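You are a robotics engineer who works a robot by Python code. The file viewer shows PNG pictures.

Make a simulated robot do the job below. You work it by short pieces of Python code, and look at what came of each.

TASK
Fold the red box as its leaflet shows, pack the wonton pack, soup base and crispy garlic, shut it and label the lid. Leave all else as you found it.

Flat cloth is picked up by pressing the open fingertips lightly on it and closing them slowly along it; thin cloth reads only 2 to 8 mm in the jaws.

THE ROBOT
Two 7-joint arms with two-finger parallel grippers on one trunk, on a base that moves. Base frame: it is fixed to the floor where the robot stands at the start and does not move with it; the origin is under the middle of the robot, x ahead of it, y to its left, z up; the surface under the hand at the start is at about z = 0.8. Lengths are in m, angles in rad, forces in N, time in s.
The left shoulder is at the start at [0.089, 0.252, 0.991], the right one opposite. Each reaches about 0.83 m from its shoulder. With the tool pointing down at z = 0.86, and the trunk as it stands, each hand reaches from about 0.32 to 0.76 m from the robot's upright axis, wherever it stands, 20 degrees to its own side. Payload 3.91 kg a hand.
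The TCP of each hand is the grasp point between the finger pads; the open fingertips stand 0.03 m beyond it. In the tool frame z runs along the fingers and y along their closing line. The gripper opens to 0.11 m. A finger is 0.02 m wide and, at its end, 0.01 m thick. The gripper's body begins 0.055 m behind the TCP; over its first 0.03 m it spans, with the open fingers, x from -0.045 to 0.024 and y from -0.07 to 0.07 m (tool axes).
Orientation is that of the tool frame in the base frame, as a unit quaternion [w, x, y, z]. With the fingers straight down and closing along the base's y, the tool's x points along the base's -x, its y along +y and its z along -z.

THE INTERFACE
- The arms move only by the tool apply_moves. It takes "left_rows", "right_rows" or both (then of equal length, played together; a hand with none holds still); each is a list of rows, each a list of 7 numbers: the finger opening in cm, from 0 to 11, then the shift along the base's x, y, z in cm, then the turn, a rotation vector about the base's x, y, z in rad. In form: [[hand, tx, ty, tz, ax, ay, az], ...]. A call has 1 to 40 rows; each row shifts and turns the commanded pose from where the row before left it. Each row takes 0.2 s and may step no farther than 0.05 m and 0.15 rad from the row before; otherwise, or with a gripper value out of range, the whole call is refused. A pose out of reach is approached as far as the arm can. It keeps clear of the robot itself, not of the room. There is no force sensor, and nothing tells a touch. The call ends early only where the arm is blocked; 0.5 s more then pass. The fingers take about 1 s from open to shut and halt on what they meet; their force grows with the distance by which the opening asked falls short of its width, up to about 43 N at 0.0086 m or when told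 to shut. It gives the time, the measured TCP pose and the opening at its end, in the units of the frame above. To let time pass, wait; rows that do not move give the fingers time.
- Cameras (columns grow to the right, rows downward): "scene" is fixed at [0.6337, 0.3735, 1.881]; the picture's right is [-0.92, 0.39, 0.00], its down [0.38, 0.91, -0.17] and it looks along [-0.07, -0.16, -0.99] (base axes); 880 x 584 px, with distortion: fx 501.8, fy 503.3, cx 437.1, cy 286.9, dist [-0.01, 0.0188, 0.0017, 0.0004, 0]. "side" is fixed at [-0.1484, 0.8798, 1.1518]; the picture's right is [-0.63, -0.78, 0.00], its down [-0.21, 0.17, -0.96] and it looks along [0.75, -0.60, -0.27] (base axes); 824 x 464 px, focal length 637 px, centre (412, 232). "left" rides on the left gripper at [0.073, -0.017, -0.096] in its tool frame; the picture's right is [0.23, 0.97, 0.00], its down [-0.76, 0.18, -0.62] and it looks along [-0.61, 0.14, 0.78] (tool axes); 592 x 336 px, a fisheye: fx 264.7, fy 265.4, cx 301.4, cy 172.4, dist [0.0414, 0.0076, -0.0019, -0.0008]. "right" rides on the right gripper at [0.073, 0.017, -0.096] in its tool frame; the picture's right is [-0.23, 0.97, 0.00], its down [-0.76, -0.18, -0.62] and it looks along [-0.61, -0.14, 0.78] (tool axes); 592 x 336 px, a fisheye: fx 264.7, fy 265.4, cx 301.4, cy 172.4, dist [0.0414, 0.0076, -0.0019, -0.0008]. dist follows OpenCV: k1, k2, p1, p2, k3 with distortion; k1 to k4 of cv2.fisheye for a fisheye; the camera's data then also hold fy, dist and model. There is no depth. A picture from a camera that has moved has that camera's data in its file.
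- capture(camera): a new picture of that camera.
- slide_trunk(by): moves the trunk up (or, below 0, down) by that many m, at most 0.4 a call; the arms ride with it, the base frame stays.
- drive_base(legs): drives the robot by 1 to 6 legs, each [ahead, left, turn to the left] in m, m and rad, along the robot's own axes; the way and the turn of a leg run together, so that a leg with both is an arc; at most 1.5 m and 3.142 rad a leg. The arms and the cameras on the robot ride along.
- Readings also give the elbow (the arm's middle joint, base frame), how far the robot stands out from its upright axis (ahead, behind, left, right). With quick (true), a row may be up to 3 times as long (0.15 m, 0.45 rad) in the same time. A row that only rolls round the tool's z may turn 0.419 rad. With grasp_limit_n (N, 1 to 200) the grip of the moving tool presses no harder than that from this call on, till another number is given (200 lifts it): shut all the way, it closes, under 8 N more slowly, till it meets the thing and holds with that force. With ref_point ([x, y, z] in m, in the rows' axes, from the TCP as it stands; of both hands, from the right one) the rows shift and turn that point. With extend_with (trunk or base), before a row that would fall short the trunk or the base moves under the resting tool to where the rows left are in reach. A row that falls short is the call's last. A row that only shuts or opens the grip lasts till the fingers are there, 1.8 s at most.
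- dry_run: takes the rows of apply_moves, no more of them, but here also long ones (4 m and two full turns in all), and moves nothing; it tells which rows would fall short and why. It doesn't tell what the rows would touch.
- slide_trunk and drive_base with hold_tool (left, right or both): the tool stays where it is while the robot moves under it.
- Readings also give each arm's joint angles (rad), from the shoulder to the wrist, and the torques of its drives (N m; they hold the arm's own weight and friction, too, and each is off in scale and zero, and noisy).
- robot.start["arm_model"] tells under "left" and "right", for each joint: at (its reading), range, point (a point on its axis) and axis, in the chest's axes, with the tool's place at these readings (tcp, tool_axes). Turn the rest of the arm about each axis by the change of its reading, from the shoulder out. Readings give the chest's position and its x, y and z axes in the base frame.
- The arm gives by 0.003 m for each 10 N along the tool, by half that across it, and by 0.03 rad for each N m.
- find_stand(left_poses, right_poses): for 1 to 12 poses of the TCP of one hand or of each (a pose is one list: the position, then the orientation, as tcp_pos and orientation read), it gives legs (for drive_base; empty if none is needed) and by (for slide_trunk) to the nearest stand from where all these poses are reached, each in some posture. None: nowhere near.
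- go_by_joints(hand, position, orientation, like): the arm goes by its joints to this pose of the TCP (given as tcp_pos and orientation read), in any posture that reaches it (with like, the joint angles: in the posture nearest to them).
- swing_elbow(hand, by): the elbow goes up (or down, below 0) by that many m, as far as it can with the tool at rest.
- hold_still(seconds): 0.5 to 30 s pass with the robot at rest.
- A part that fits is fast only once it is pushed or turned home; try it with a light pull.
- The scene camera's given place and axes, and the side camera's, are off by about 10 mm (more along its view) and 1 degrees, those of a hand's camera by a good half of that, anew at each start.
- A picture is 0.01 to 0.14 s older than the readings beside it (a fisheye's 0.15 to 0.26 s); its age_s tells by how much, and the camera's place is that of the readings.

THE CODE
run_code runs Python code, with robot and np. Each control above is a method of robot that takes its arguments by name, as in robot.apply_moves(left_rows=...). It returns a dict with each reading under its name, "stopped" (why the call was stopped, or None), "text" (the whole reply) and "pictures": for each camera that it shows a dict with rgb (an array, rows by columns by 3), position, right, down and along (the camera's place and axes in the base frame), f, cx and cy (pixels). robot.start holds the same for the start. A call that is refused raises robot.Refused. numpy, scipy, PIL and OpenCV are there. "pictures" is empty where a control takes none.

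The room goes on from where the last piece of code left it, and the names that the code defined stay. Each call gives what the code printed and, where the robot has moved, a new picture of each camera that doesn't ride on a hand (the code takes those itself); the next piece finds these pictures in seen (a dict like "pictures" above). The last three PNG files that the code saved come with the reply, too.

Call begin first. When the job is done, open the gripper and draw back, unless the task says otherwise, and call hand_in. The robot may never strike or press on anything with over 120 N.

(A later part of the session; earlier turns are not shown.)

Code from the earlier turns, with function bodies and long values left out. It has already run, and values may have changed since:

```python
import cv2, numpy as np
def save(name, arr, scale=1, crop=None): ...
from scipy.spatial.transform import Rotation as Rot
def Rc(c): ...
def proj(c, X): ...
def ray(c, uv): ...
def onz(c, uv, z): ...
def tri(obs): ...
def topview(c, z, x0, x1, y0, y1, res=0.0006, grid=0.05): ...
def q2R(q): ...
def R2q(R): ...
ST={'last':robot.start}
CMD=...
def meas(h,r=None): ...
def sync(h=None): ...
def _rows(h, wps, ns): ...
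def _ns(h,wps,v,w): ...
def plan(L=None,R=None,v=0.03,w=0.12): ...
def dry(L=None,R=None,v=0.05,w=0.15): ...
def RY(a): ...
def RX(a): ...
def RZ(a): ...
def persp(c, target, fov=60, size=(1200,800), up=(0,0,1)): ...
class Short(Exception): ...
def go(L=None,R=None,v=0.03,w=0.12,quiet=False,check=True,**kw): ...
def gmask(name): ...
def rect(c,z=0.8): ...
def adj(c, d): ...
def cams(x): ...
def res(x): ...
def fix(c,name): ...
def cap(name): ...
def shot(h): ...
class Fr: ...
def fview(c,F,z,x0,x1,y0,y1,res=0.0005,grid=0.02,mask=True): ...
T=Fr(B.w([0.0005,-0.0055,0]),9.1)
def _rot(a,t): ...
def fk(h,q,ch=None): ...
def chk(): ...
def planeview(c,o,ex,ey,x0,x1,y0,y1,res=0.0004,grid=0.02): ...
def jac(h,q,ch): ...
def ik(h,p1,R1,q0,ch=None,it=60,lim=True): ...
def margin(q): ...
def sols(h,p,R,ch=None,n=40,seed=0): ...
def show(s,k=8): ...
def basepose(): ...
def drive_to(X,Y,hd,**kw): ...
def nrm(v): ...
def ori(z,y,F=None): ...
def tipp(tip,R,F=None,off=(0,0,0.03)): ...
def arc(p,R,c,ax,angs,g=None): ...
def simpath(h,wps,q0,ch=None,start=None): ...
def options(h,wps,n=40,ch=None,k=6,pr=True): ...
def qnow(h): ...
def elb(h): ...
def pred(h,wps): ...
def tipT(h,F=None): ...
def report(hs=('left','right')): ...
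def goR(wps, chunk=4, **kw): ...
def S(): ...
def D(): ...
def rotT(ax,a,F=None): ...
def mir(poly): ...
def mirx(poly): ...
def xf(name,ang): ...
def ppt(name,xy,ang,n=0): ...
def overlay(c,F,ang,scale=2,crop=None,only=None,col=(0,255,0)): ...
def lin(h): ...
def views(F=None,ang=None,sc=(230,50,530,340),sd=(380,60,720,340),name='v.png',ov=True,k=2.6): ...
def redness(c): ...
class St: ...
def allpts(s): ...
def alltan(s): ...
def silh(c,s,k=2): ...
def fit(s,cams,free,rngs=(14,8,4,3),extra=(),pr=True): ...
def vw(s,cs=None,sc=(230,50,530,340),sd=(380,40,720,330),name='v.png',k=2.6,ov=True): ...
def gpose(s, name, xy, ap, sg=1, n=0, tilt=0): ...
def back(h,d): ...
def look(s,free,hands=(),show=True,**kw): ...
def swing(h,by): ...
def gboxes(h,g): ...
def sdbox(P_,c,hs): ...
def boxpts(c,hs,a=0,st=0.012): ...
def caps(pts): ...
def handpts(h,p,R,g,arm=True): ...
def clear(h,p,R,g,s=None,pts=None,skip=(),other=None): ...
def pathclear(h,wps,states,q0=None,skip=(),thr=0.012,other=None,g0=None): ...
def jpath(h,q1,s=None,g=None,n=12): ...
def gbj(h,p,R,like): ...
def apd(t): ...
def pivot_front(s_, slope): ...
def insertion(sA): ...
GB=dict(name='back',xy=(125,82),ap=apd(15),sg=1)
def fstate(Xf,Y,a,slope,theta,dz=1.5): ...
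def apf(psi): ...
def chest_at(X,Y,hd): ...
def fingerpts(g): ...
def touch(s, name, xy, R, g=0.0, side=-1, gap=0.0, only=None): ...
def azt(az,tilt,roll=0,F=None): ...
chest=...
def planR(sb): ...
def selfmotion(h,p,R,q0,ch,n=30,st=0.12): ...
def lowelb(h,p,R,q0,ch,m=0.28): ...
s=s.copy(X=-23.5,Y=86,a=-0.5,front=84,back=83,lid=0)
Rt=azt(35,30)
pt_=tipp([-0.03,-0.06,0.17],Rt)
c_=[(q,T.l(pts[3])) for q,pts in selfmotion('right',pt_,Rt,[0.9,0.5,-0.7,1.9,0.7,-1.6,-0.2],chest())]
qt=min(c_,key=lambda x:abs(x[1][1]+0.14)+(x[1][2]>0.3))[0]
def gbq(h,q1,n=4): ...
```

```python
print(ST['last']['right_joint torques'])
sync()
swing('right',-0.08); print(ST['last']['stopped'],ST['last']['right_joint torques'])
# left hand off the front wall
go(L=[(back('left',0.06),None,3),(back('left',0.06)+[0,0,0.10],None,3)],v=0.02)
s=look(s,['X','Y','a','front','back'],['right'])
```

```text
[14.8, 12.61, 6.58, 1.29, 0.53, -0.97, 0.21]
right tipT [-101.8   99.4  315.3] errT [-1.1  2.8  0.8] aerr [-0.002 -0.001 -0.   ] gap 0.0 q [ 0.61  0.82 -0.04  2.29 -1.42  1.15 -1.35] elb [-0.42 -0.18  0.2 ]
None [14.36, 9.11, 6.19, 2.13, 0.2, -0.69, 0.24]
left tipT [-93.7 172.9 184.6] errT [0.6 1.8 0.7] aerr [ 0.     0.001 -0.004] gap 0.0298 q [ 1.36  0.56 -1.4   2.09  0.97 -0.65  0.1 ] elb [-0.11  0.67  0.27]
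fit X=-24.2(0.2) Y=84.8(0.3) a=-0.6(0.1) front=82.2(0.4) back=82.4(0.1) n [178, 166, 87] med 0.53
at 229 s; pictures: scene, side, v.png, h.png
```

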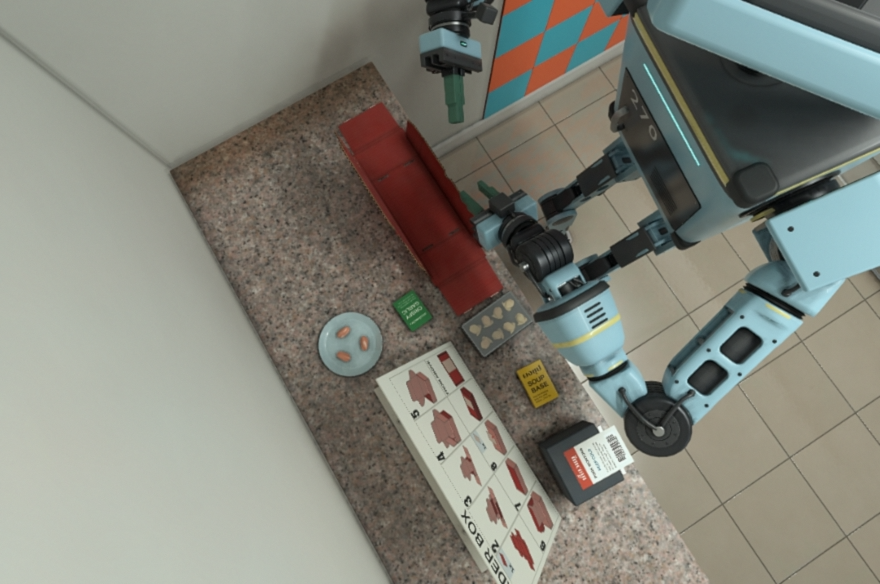

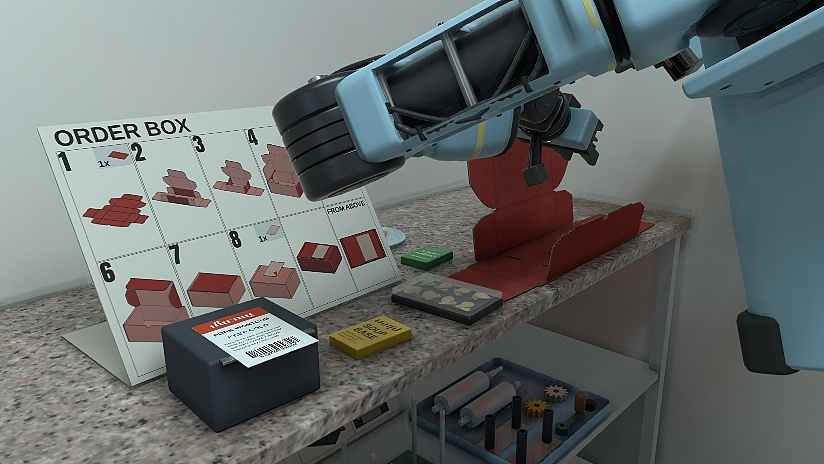

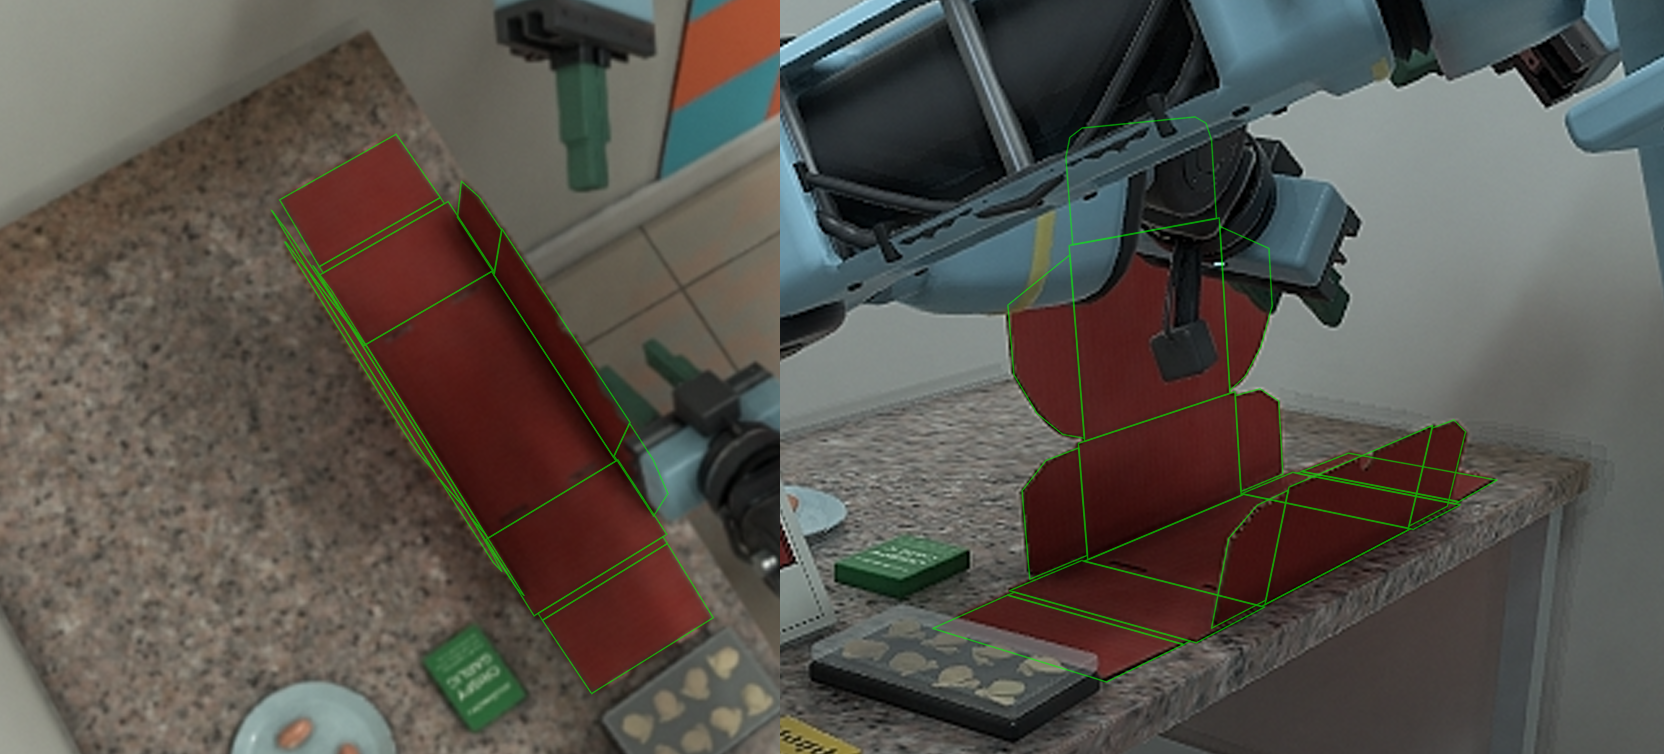

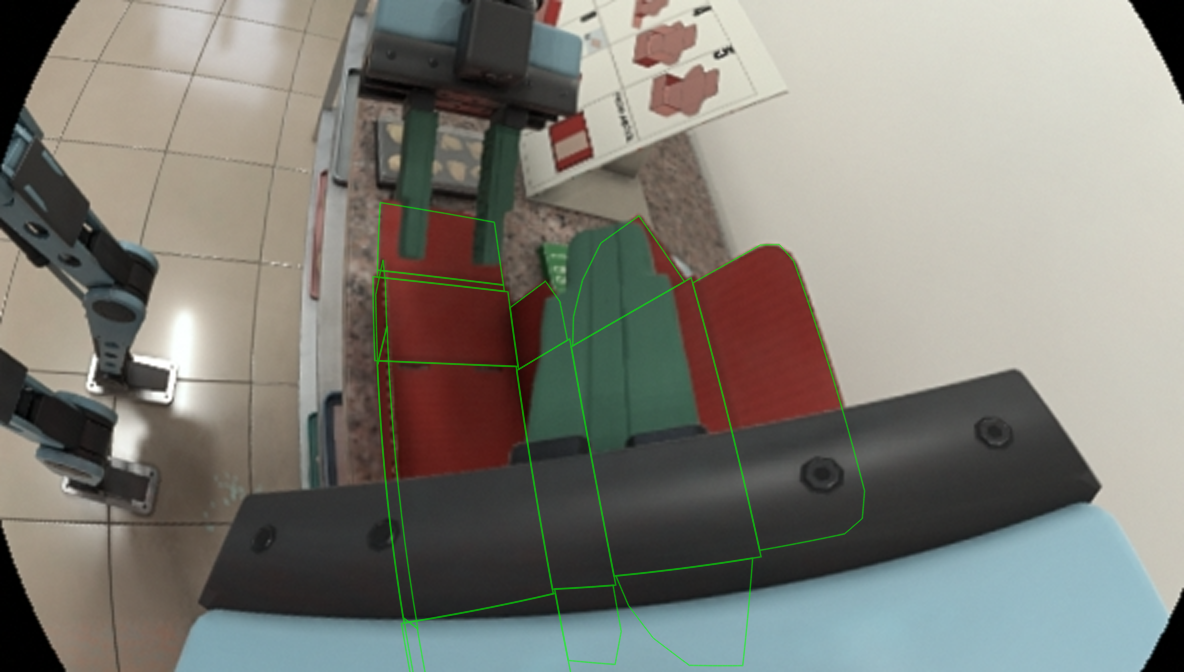

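```python
drive_to(-0.58,0.50,-10)
p,M,pts,_=fk('right',qnow('right')); print('shoulder T',np.round(T.l(pts[1]),3))
qt2=qt.copy(); qt2[0]+=0.25
p,M,pts,_=fk('right',qt2); print(np.round(T.l(p),2))
q0=qnow('right'); W=[]
for t in np.linspace(0,1,25)[1:]:
    p,M,pts,_=fk('right',q0+(qt2-q0)*t); W.append((p,Rot.from_matrix(M),0))
pathclear('right',W,s,thr=0.06,other=handpts('left',*lin('left'),3))
```

```text
None (array([-0.579,  0.5  ]), np.float64(-9.6))
shoulder T [-0.584  0.244  0.414]
[-0.11  0.1   0.31]
right margin 0.23 qend [ 1.21  1.06 -0.57  1.96  1.31 -1.33 -0.14] elb [-0.48 -0.06  0.32] minY -0.06 | close:
at 232 s; pictures: scene, side
```

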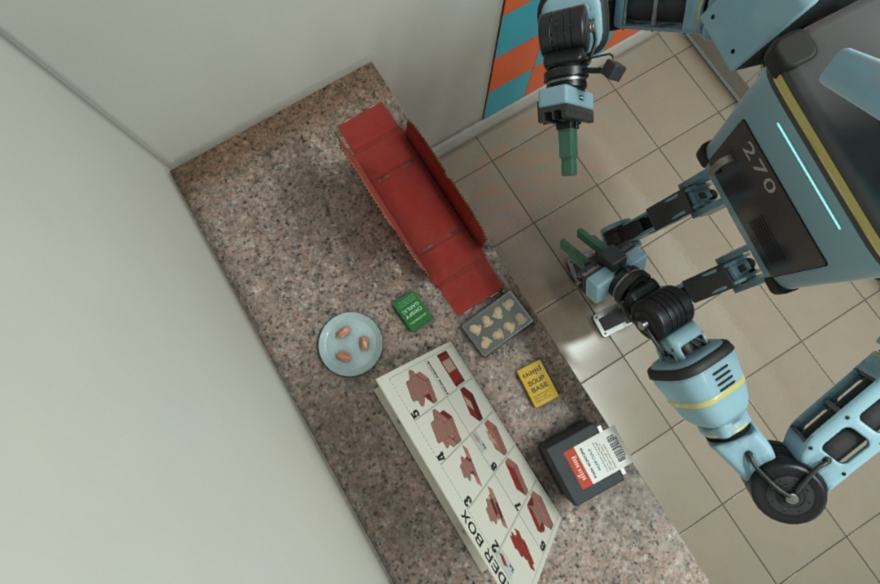

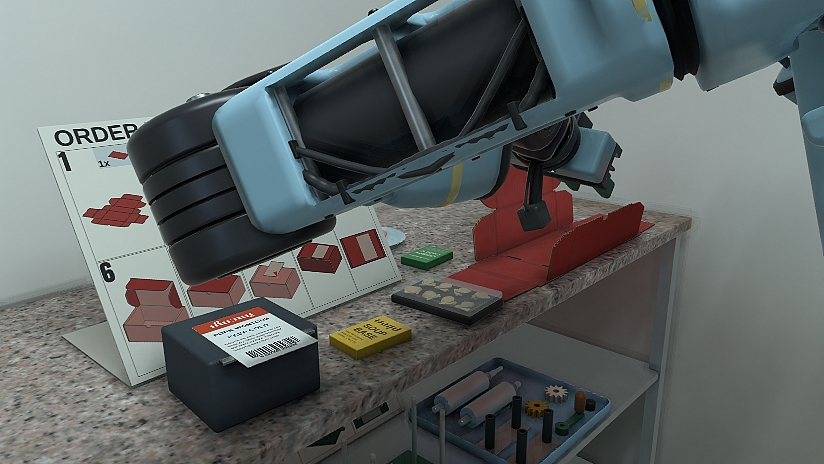

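```python
go(R=W,v=0.05,w=0.15)
Rb_=gpose(s.copy(back=85),**GB)[1]
pl=tipp([-0.17,0.50,0.17],Rb_)
Rl=CMD['left']['R']; Rmid=Rot.from_rotvec((Rb_*Rl.inv()).as_rotvec()*0.5)*Rl
wl=[(tipp([-0.15,0.38,0.2],Rmid),Rmid,3.5),(tipp([-0.10,0.42,0.16],Rb_),Rb_,3.5)]
pathclear('left',wl,s,thr=0.05,other=handpts('right',*lin('right'),0))
go(L=wl)
swing('right',-0.12)
```

```text
right tipT [-90.  112.7 293.3] errT [2.1 2.9 1.2] aerr [-0.002  0.001 -0.001] gap 0.0 q [ 1.19  1.03 -0.55  1.95  1.3  -1.35 -0.14] elb [-0.47 -0.06  0.32]
left margin 0.41 qend [ 1.56  0.72 -1.74  1.71 -0.17  0.37 -1.72] elb [-0.22  0.89  0.32] minY 0.88 | close: 
left tipT [-99.7 420.  159.7] errT [ 0.2 -0.  -0.4] aerr [-0.001  0.002  0.005] gap 0.0348 q [ 1.54  0.72 -1.71  1.71 -0.21  0.37 -1.69] elb [-0.22  0.9   0.32]
right tipT [-89.8 113.6 292.5] errT [2.3 3.8 0.4] aerr [-0.001 -0.001 -0.001] gap 0.0 q [ 1.    0.42  0.08  1.95  0.85 -1.94 -0.46] elb [-0.4   0.07  0.2 ]
at 250 s; pictures: scene, side
```

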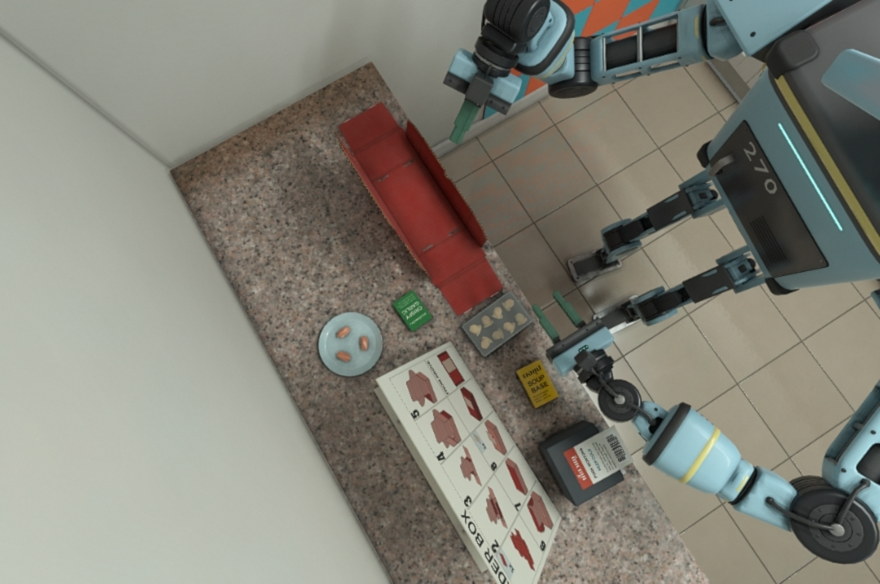

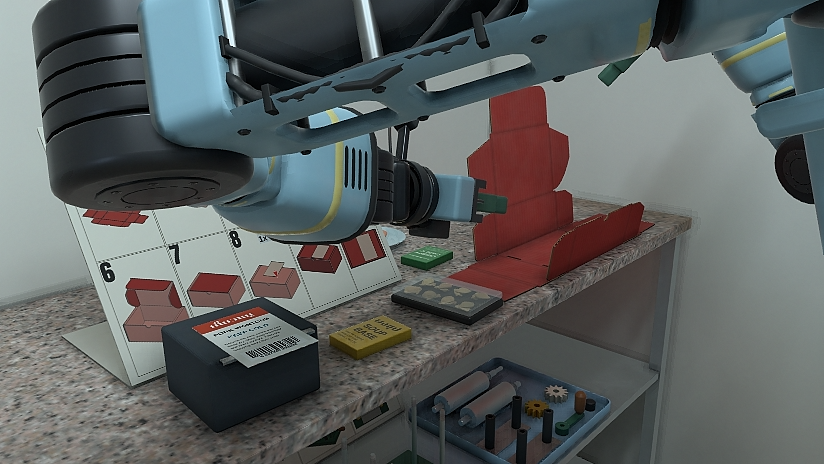

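```python
Rt=azt(10,55)
go(L=[(CMD['left']['p']+T.R.apply([-0.03,0.04,0]),None,3.5)],R=[(tipp([-0.10,0.07,0.34],Rt),Rt,0)])
if elb('right')[1]<0.03: swing('right',-0.06)
assert elb('right')[1]>0.0
drive_to(-0.47,0.32,-10); report()
s=look(s,['X','Y','a','front','back'],['left'],show=False)
p,R=gpose(s,**GB)
w0=[(p-R.apply([0,0,0.095])+[0,0,0.02],R,3.5),(p-R.apply([0,0,0.09]),R,3.5),(p-R.apply([0,0,0.04]),R,3.5),(p,R,3.5)]
sts=[s.copy(Y=30,X=-20,a=0,z=1.5,back=b) for b in (83,95,105,115,125,131)]
w1=[gpose(x,**GB)+(0.3,) for x in sts]
pathclear('left',w0+w1,[s]*4+sts,skip=[(f,n) for f in 'fFc' for n in('back','earBL','lid','wingL')],thr=0.025)
for x in sts:
    k,d=min(clear('right',*lin('right'),0,x,fk('right',qnow('right'))[2]).items(),key=lambda x:x[1]); print(k,round(d*1000),end='; ')
```

```text
left tipT [-129.3  458.8  158.3] errT [ 0.5 -1.1 -1.8] aerr [-0.001  0.002  0.005] gap 0.0348 q [ 1.52  0.86 -1.72  1.86 -0.22  0.35 -1.72] elb [-0.24  0.94  0.32]
right tipT [-98.9  72.1 341.6] errT [1.1 2.1 1.6] aerr [-0.    -0.002  0.002] gap 0.0 q [ 0.91  0.58  0.14  2.09  0.88 -1.7   0.01] elb [-0.44  0.03  0.21]
None (array([-0.473,  0.321]), np.float64(-9.6))
left tipT [-20.9 279.2 160. ] errT [0. 0. 0.] aerr [0. 0. 0.] gap 0.0348 q [ 1.52  0.86 -1.72  1.86 -0.22  0.35 -1.72] elb [-0.14  0.75  0.32]
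right tipT [  10.8 -108.8  340.8] errT [0. 0. 0.] aerr [0. 0. 0.] gap 0.0 q [ 0.91  0.58  0.14  2.09  0.88 -1.7   0.01] elb [-0.33 -0.15  0.2 ]
fit X=-24.5(0.2) Y=83.9(0.4) a=-0.2(0.1) front=82.7(0.3) back=82.2(0.1) n [187, 210, 104] med 0.61
left margin 0.48 qend [ 1.07  0.3  -1.38  1.35 -0.56  0.17 -2.52] elb [-0.15  0.59  0.18] minY 0.56 | close: rail/outL 4@9, rail/table 6@9, rail/topL 6@9, body/inL 7@9, body/topL 7@9, rail/inL 8@9, rail/earBL 8@9, blk/earBL 9@9, body/table 9@9, body/leaflet 10@1, body/outL 11@9, cam/wingL 15@8, fore/wonton 16@9, rail/earFL 17@9
('elbow', 'wall') 77; ('elbow', 'wall') 77; ('elbow', 'wall') 77; ('elbow', 'wall') 77; ('elbow', 'wall') 77; ('elbow', 'wall') 77;
at 254 s; pictures: scene, side
```

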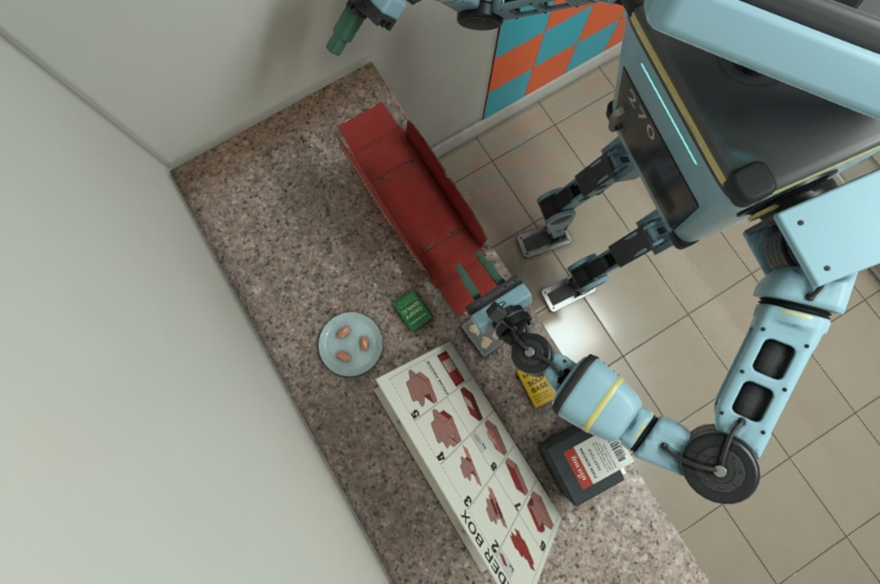

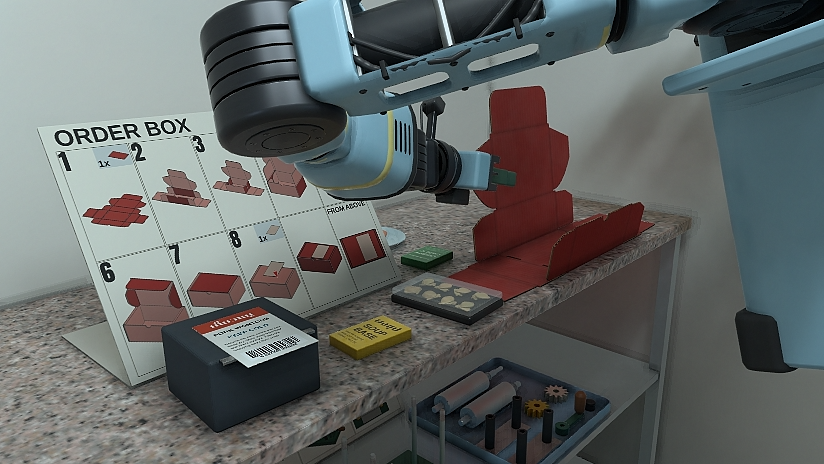

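```python
def yawed(p,R,a):
    t=p+R.apply([0,0,0.03]); R2=RZ(a)*R; return t-R2.apply([0,0,0.03]),R2
w0=[yawed(p-R.apply([0,0,0.1])+[0,0,0.03],R,10)+(3.5,),yawed(p-R.apply([0,0,0.09]),R,10)+(3.5,),yawed(p-R.apply([0,0,0.045]),R,5)+(3.5,),(p,R,3.5)]
pathclear('left',w0,s,skip=[(f,n) for f in 'fFc' for n in('lid','wingL')],thr=0.02)
go(L=w0[:2],v=0.02); 
e=CMD['left']['p']-meas('left')[0]; sync('left')
go(L=w0[2:],v=0.012); go(L=[(None,None,0)])
go(L=[gpose(s.copy(Y=60,X=-22,z=2),**GB)+(0,)]+[(a,b,0) for a,b,_ in w1],v=0.012,w=0.06)
sD=look(sts[-1],['X','Y','a','z','back'],[],show=False)
go(L=[gpose(s.copy(Y=30,X=-20,a=0,z=1.5,back=b),**GB)+(0,) for b in (122,110,100,90)]+[gpose(s.copy(Y=86,X=-25,a=0,z=1,back=88),**GB)+(0,)],v=0.012,w=0.06)
go(L=[(None,None,3.5)])
s=look(s.copy(Y=86,X=-25,a=0,back=88),['X','Y','a','front','back'],['left'],show=False)
```

```text
left margin 0.74 qend [ 1.35  0.37 -1.64  1.17 -0.19  0.54 -1.8 ] elb [-0.1   0.61  0.25] minY 0.61 | close: rail/earBL 8@3, blk/earBL 9@3, cam/wingL 15@3, f-/earBL 16@2, F-/earBL 16@2, rail/wingL 17@3, c-/earBL 17@3, c+/earBL 17@3, f+/earBL 17@2, F+/earBL 17@3, f+/back 17@3, f-/back 17@3, F+/back 20@3, F-/back 20@3
left tipT [ 53.  252.3  83. ] errT [ 0.5 -0.2 -0.8] aerr [-0.004  0.002 -0.001] gap 0.0348 q [ 1.3   0.66 -1.56  1.5  -0.2   0.35 -1.79] elb [-0.13  0.7   0.26]
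left tipT [ 50.4 167.7  60.1] errT [ 1.3  2.1 -0.6] aerr [ 0.    -0.005  0.002] gap 0.0348 q [ 1.35  0.37 -1.63  1.16 -0.19  0.55 -1.81] elb [-0.1   0.61  0.25]
left tipT [ 50.3 167.7  60.1] errT [ 1.3  2.1 -0.6] aerr [-0.001 -0.006  0.001] gap 0.0025 q [ 1.35  0.37 -1.63  1.16 -0.19  0.55 -1.81] elb [-0.1   0.61  0.25]
left tipT [  7.4 115.5  48.7] errT [1.5 3.5 0.7] aerr [ 0.002 -0.006  0.007] gap 0.0025 q [ 1.05  0.31 -1.35  1.35 -0.63  0.18 -2.47] elb [-0.16  0.6   0.18]
fit X=-21.0(0.2) Y=30.8(0.4) a=0.3(0.1) z=-1.4(0.2) back=130.5(0.1) n [164, 202] med 0.34
left tipT [ 42.1 170.4  61.2] errT [-0.2  2.4 -1. ] aerr [ 0.    -0.008  0.004] gap 0.0025 q [ 1.32  0.41 -1.59  1.24 -0.26  0.47 -1.87] elb [-0.11  0.62  0.24]
left tipT [ 41.9 170.1  62. ] errT [-0.4  2.  -0.2] aerr [ 0.001 -0.007  0.005] gap 0.0352 q [ 1.32  0.41 -1.59  1.24 -0.26  0.47 -1.87] elb [-0.11  0.62  0.25]
fit X=-24.2(0.1) Y=86.3(0.4) a=-0.0(0.1) front=80.7(0.3) back=88.5(0.2) n [188, 167, 87] med 0.36
at 270 s; pictures: scene, side
```

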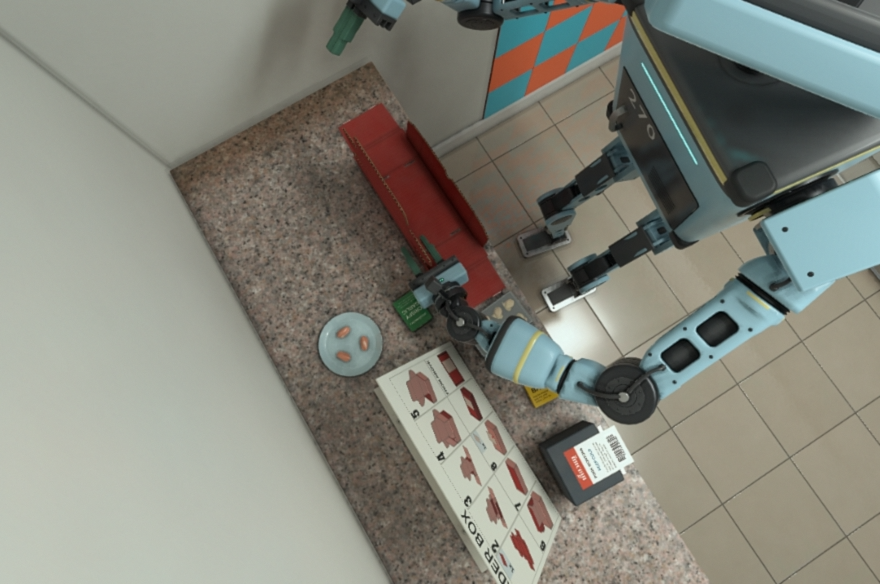

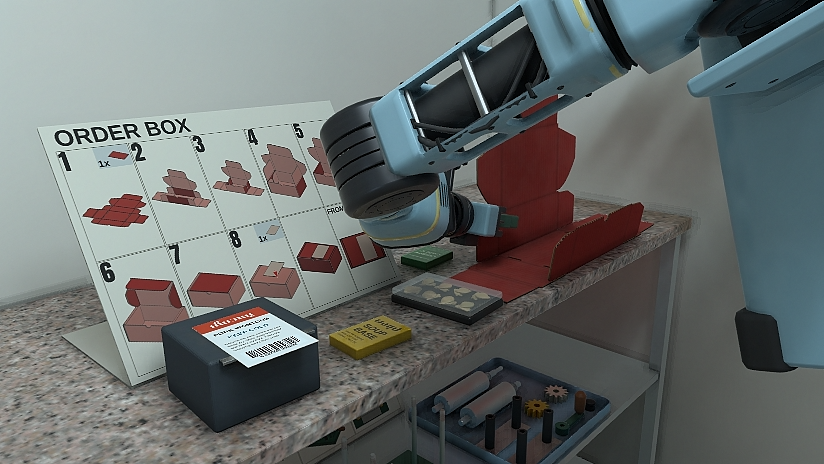

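```python
p,R=gpose(s,**GB)
w0=[yawed(p-R.apply([0,0,0.045]),R,4)+(3.5,),yawed(p-R.apply([0,0,0.095]),R,10)+(3.5,),yawed(p-R.apply([0,0,0.105])+T.R.apply([-0.03,0,0.01]),R,10)+(3.5,),yawed(p-R.apply([0,0,0.105])+T.R.apply([-0.11,0,0.07]),R,5)+(3.5,)]
G=dict(name='front',xy=(-120,32),ap=apf(63),sg=1)
p,R=gpose(s,**G); Rl=w0[-1][1]
Rmid=Rot.from_rotvec((R*Rl.inv()).as_rotvec()*0.5)*Rl
w1=[(tipp([-0.10,0.23,0.17],Rmid),Rmid,3.5),(p-R.apply([0,0,0.06])+[0,0,0.04],R,3.5),(p-R.apply([0,0,0.05])+[0,0,0.012],R,3.5),(p,R,3.5)]
sts=[s.copy(front=a,z=1) for a in (90,105,115,122,127,131.5)]
w2=[gpose(x,**G)+(0.3,) for x in sts]
def dense(h,wps,states=None,v=0.02,w=0.15):
    p,R,g=CMD[h]['p'].copy(),CMD[h]['R'],CMD[h]['g']; out=[];so=[]
    for i,(p1,R1,g1) in enumerate(wps):
        p1=p if p1 is None else p1; R1=R if R1 is None else R1; g=g if g1 is None else g1
        n=max(1,int(max(np.linalg.norm(p1-p)/v,(R1*R.inv()).magnitude()/w)+0.999)); dr=(R1*R.inv()).as_rotvec()
        for k in range(1,n+1):
            out.append((p+(p1-p)*k/n,Rot.from_rotvec(dr*k/n)*R,g)); so.append(states[i] if isinstance(states,list) else states)
        p,R=p1,R1
    return out,so
pathclear('left',*dense('left',w0+w1+w2,[s]*8+sts),skip=[(f,n) for f in 'fFc' for n in('front','earFL')],thr=0.016)
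```

```text
left margin 0.26 qend [ 1.07  0.22 -1.2   1.22  2.02 -0.82 -0.66] elb [-0.15  0.57  0.18] minY 0.57 | close: body/earBL -3@46, rail/earBL 2@46, rail/earFL 2@38, body/earFL 6@38, rail/back 7@46, cam/earFL 8@46, flange/wingL 11@45, flange/earBL 12@46, rail/outL 13@46, cam/topL 13@46, cam/inL 13@46, cam/table 14@37, cam/outL 14@38, rail/table 15@46
at 270 s; pictures: none, as the robot has not moved
```

```python
go(L=w0,v=0.015,quiet=True); go(L=w1[:3],v=0.025)
s=look(s,['X','Y','a','front','back'],['left'],show=False)
sync('left')
go(L=[gpose(s,**G)+(3,)],v=0.012); go(L=[(None,None,0)],quiet=True)
sz=s.copy(z=1.0)
go(L=[gpose(sz.copy(front=a),**G)+(0,) for a in list(np.arange(86,131,5))+[131.5]],v=0.02,w=0.08)
sD=look(s.copy(front=131),['X','Y','a','z','front','back'],[],show=False)
go(L=[gpose(sz.copy(front=a),**G)+(0,) for a in np.arange(127,86,-5)],v=0.02,w=0.1,quiet=True)
go(L=[(None,None,3)],quiet=True)
s=look(s.copy(front=87),['X','Y','a','front','back'],['left'],show=False)
sync('left')
go(L=[gpose(s.copy(z=0),**G)+(3,),(None,None,0)])
sb=s.copy(); W,S_,W2,S2=planR(sb)
p0,R0_,_=W2[0]
wa=[(tipp([0.0,-0.12,0.17],azt(25,35)),azt(25,35),0),(tipp([0.045,-0.125,0.10],azt(45,22)),azt(45,22),0),(p0+T.R.apply([0.015,-0.035,0.02]),azt(75,24),0),W2[0]]
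pathclear('right',*dense('right',wa+W2[1:],[sb]*4+S2[1:]),skip=[(f,'earBR') for f in 'fF'],other=handpts('left',*lin('left'),0.3),thr=0.03)
```

```text
left tipT [-101.8  163.9   90.8] errT [0.1 1.  0.9] aerr [-0.001  0.001 -0.004] gap 0.0352 q [ 0.96  0.5  -1.24  1.96  0.87 -0.58 -0.29] elb [-0.18  0.66  0.18]
fit X=-24.9(0.2) Y=85.9(0.4) a=-0.2(0.1) front=81.0(0.3) back=88.1(0.3) n [183, 111, 135] med 0.65
left tipT [-99.4 119.2  57.5] errT [-1.1  1.   2. ] aerr [ 0.002 -0.008  0.002] gap 0.0305 q [ 0.95  0.36 -1.28  1.77  0.84 -0.53 -0.33] elb [-0.18  0.62  0.16]
left tipT [-52.6 118.8  44.5] errT [0.8 0.8 1.2] aerr [ 0.002 -0.004 -0.003] gap 0.0023 q [ 1.04  0.21 -1.13  1.23  1.95 -0.87 -0.64] elb [-0.15  0.57  0.18]
fit X=-24.6(0.2) Y=82.8(0.6) a=-0.7(0.1) z=-0.8(0.3) front=129.3(0.9) back=88.8(0.3) n [181, 116] med 0.59
fit X=-23.3(0.2) Y=82.8(0.4) a=-0.2(0.1) front=86.2(0.2) back=88.9(0.7) n [173, 113, 96] med 0.37
left tipT [-92.7 115.9  58.5] errT [-0.9  0.8  2.6] aerr [ 0.006 -0.002 -0.005] gap 0.003 q [ 1.04  0.36 -1.35  1.72  1.   -0.49 -0.31] elb [-0.16  0.61  0.18]
right margin 0.31 qend [ 0.54  0.37 -0.22  1.86  0.54 -1.46 -0.16] elb [-0.4  -0.07  0.12] minY -0.15 | close: rail/front 8@36, blk/wingR 10@21, rail/earFR 14@33, f+/outR 14@23, f-/outR 15@25, f+/table 15@20, f-/table 15@20, f-/base 16@40, f+/base 16@39, body/front 22@33, body/earFR 23@31, f-/topR 23@24, f+/topR 25@22, cam/wall 26@17
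at 291 s; pictures: scene, side
```

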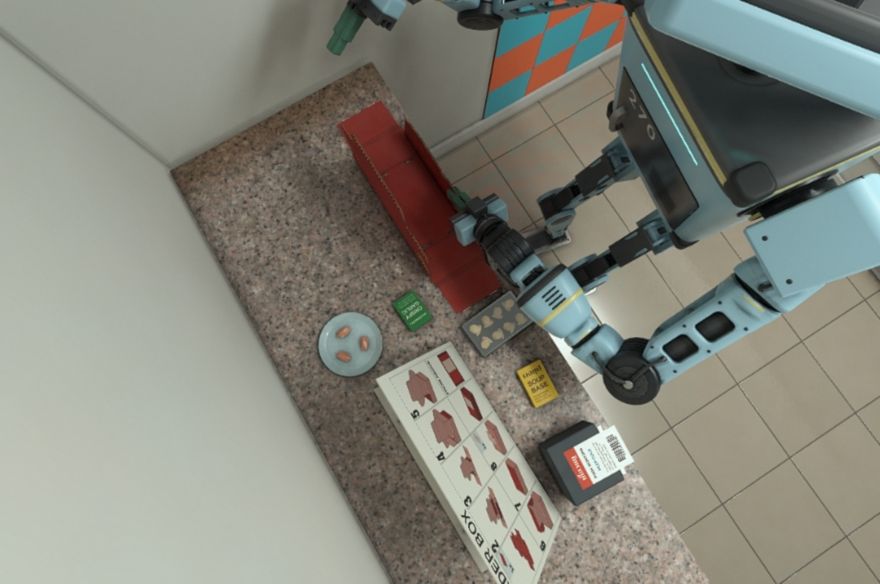

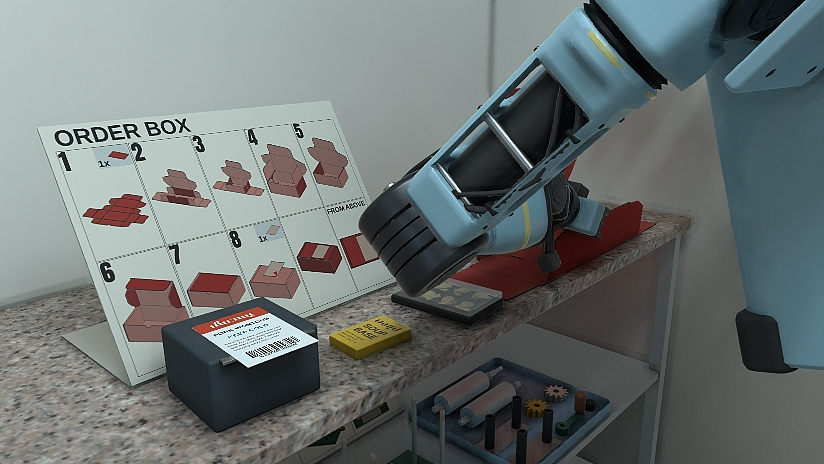

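```python
def goR(wps,chunk=3,lim=-0.18,**kw):
    rows=plan(R=wps,v=kw.get('v',0.03),w=kw.get('w',0.12))['right']
    p,R=CMD['right']['p'].copy(),CMD['right']['R']; seq=[]
    for row in rows:
        p=p+np.array(row[1:4])/100; R=Rot.from_rotvec(row[4:7])*R; seq.append((p,R,row[0]))
    i=0
    while i<len(seq):
        e0=elb('right')[1]; n=chunk*(4 if e0>-0.03 else 2 if e0>-0.11 else 1)
        go(R=seq[i:i+n],v=0.05,w=0.15,quiet=True,check=True); i+=n
        e=elb('right')[1]
        if e<lim:
            ST['last']=robot.swing_elbow(hand='right',by=-0.04); e2=elb('right')[1]; print('elbow %.2f -> %.2f'%(e,e2))
            if e2<lim: report(['right']); raise Short('elbow near wall')
    report(['right'])
goR(wa,v=0.02,w=0.1)
s=look(s,['X','Y','a','back','earBR'],['right'])
```

```text
right tipT [ 72.3 -69.9  18.1] errT [ 0.8  0.7 -2.5] aerr [-0.002  0.001 -0.003] gap 0.0 q [ 1.27  0.37 -0.38  0.55  1.1  -1.6  -1.79] elb [-0.23 -0.09  0.26]
fit X=-22.5(0.1) Y=79.0(0.6) a=-0.7(0.1) back=84.4(0.1) earBR=-0.0(0.5) n [382, 109, 135] med 0.32
at 300 s; pictures: scene, side, v.png, h.png
```

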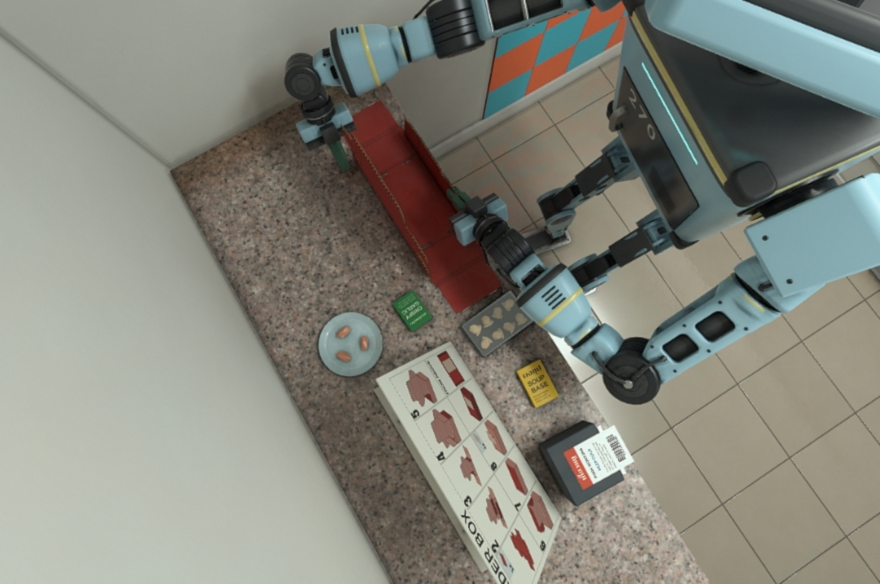

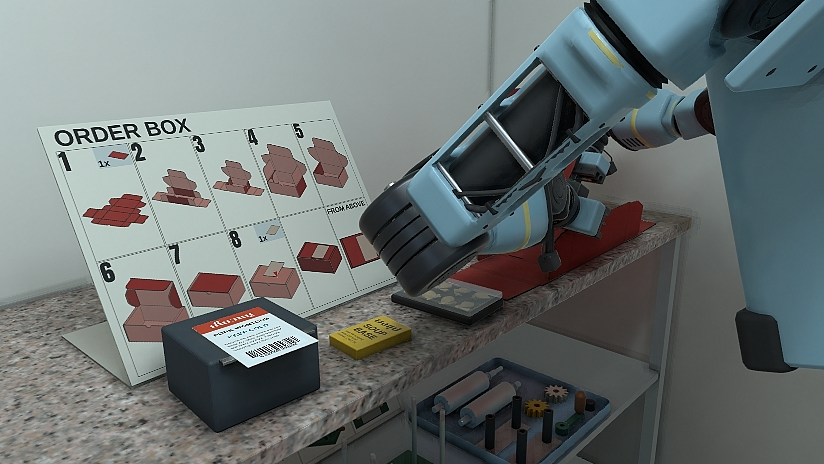

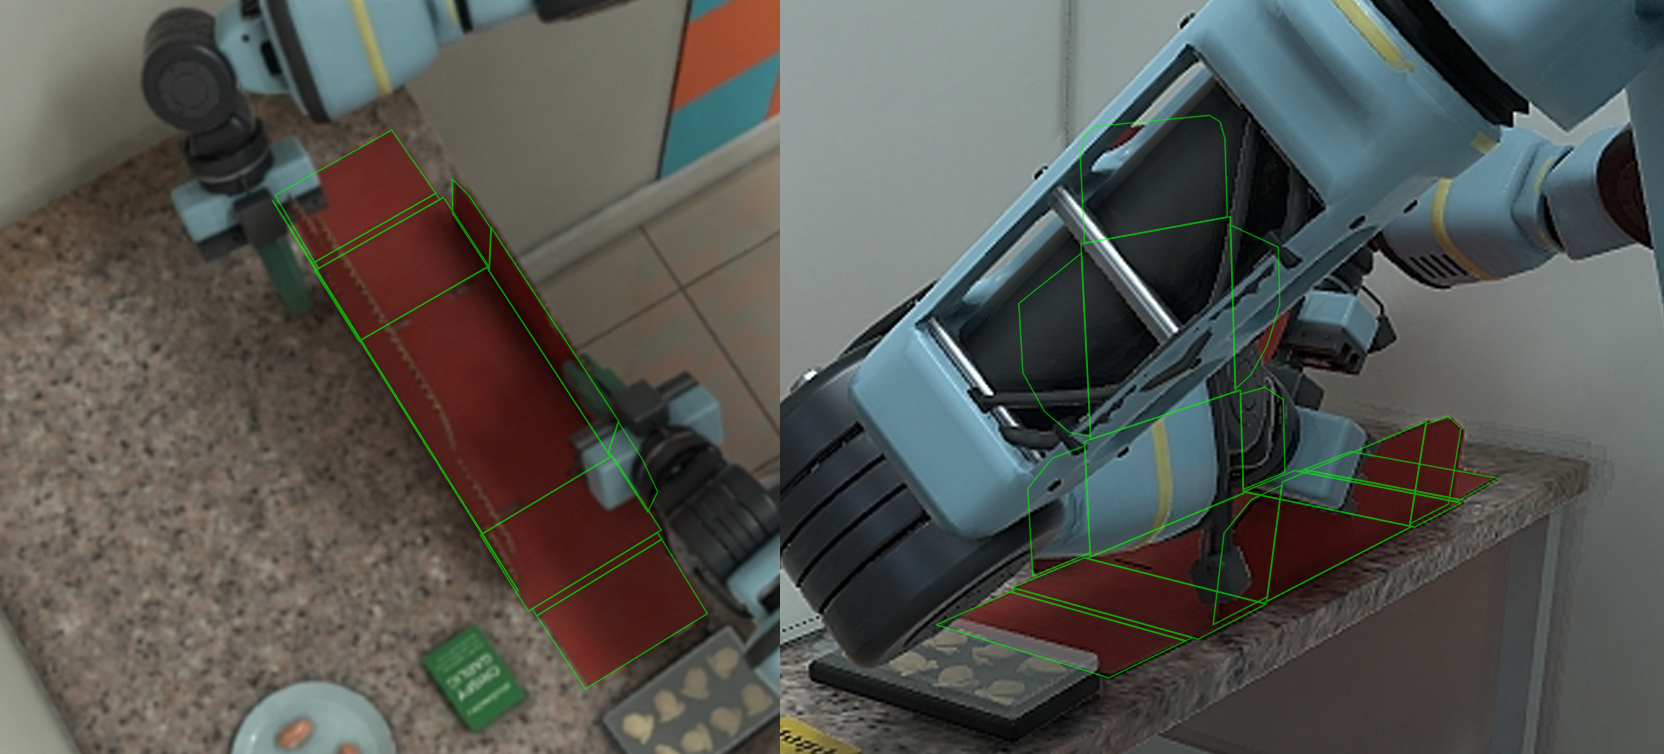

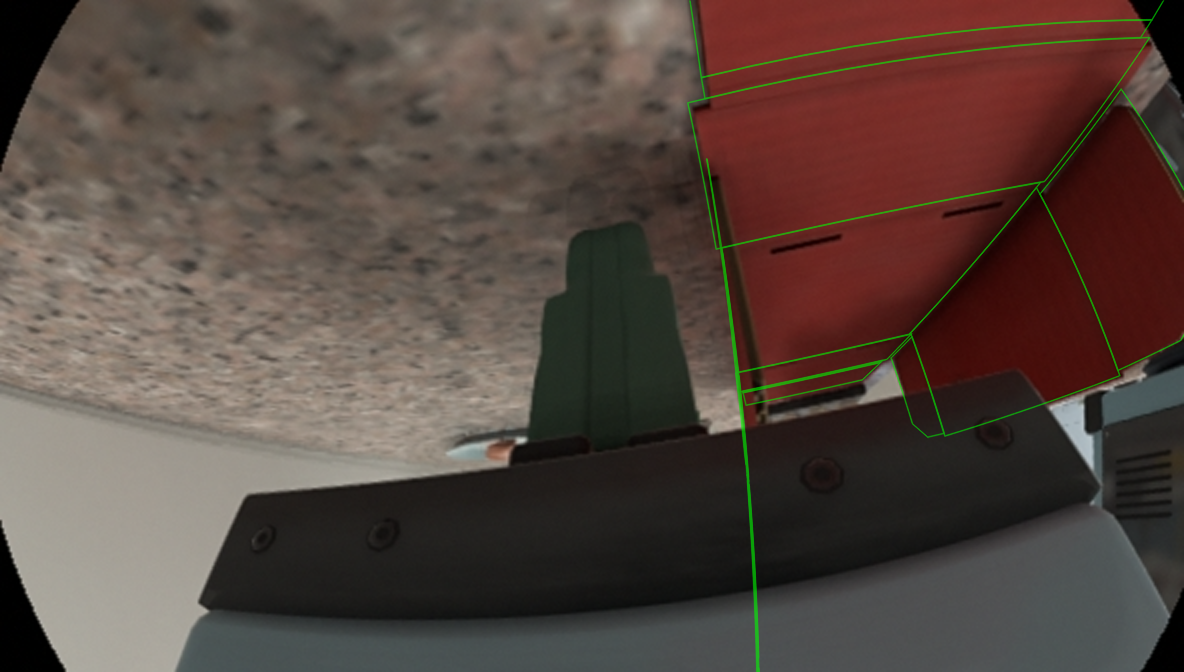

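```python
s=sb.copy(back=88.5,Y=82.5,X=-23,a=-0.4)
W,S_,W2,S2=planR(s)
goR(W2[1:9],v=0.01,w=0.08)
s1=look(S2[8],['back','earBR'],['right'])
```

```text
right tipT [  1.8 -48.4  20.7] errT [ 0.7  0.1 -1.6] aerr [ 0.002 -0.001 -0.005] gap 0.0 q [ 0.55  0.45 -0.13  1.75  0.7  -1.41 -0.37] elb [-0.4  -0.09  0.13]
fit back=91.5(0.4) earBR=70.0(30.0) n [135, 116, 82] med 0.97
at 308 s; pictures: scene, side, v.png, h.png
```

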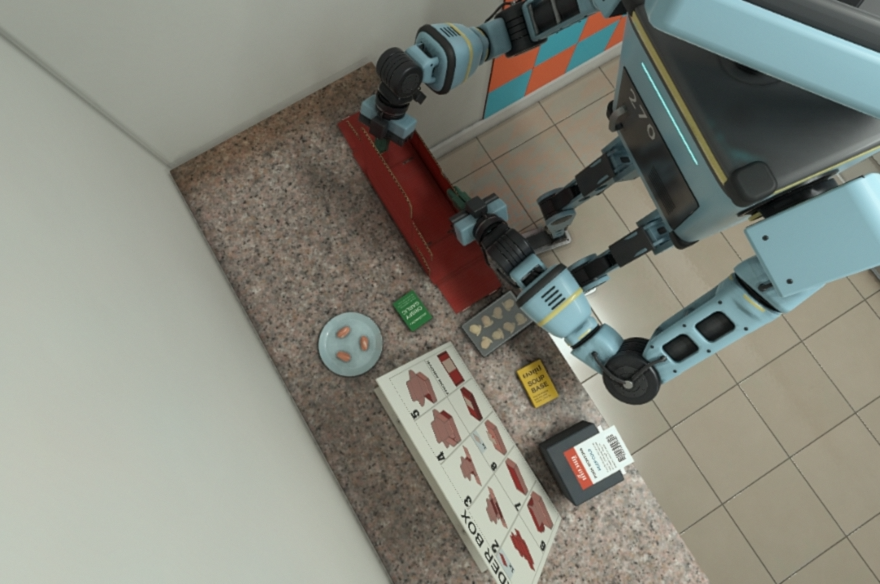

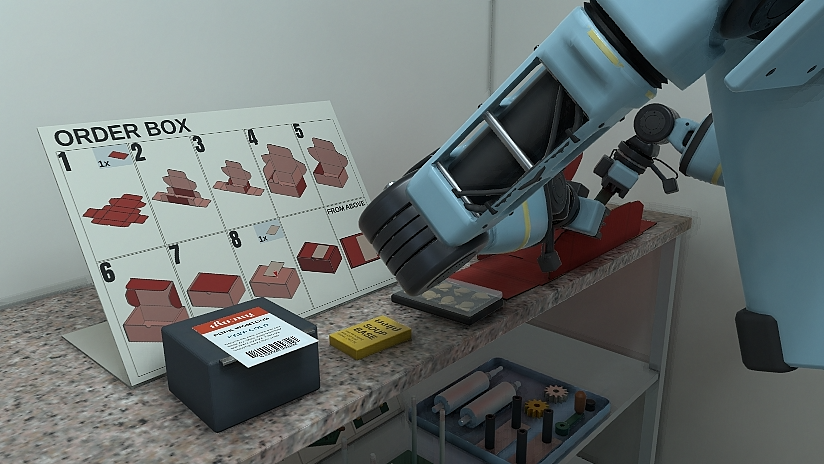

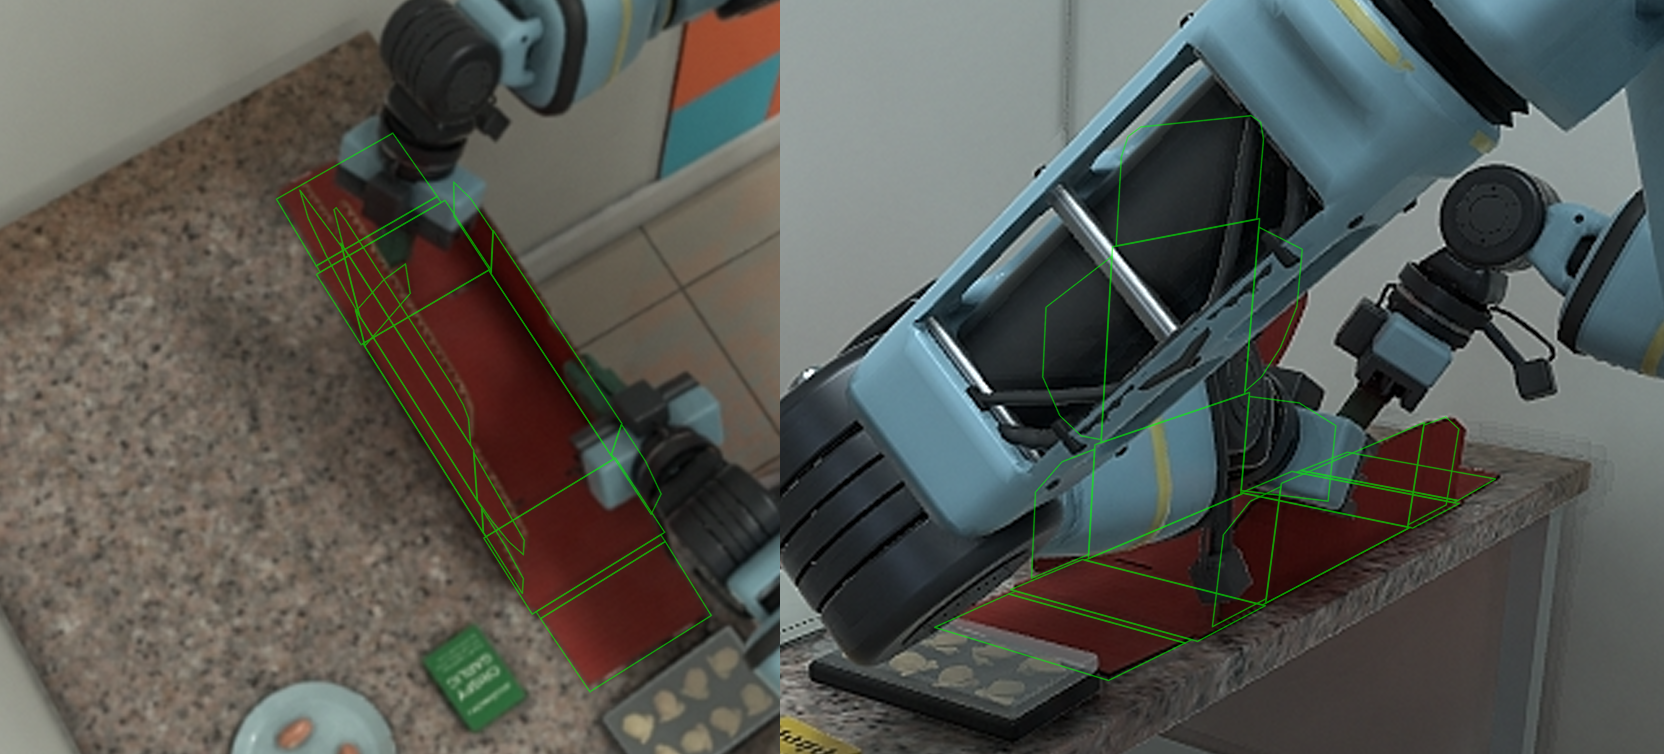

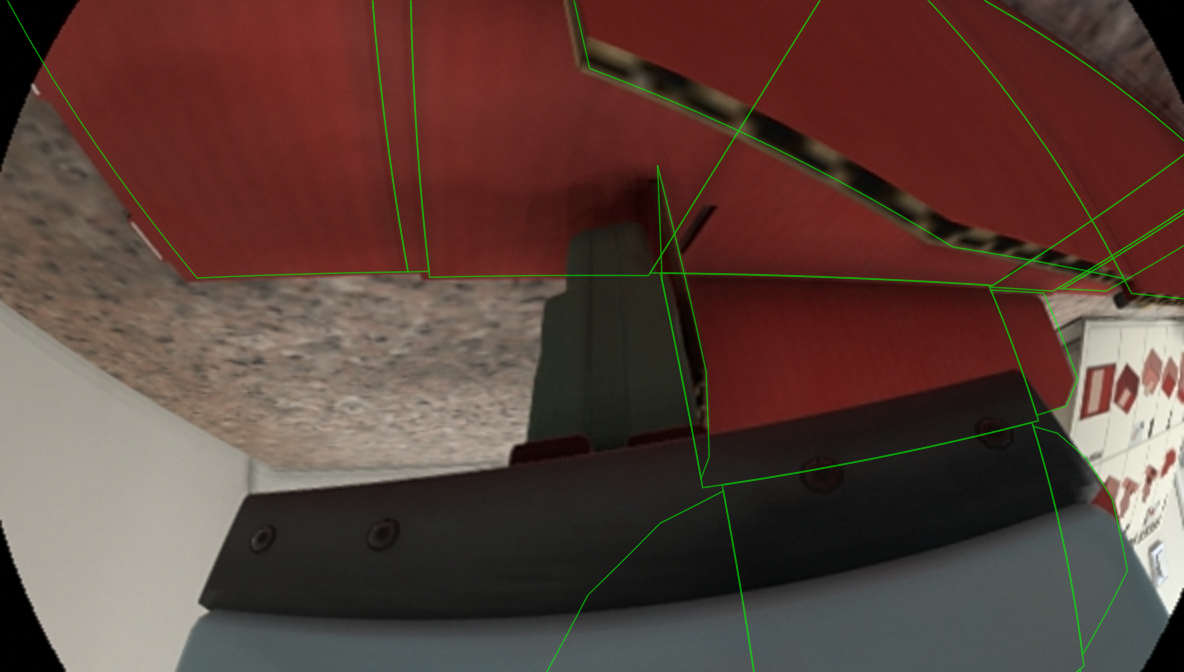

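```python
goR(W2[9:],v=0.01,w=0.08)
c=shot('right'); a=overlay(c,s.F,S2[-1].d,1.5)
goR(W2[13:8:-1],v=0.01,w=0.08)
c=shot('right'); b=overlay(c,s.F,s.copy(earBR=90).d,1.5); save('h.png',np.hstack([a,b]))
```

```text
right tipT [-1.9  8.3 21.6] errT [ 0.7  0.6 -0.8] aerr [ 0.001 -0.001  0.004] gap 0.0 q [ 0.53  0.36 -0.22  1.86  0.52 -1.46 -0.17] elb [-0.4  -0.06  0.11]
right tipT [ -3.  -38.9  20. ] errT [ 0.9  0.5 -2.5] aerr [ 0.001 -0.004  0.003] gap 0.0 q [ 0.54  0.45 -0.15  1.78  0.68 -1.43 -0.32] elb [-0.4  -0.09  0.13]
at 313 s; pictures: scene, side, h.png
```

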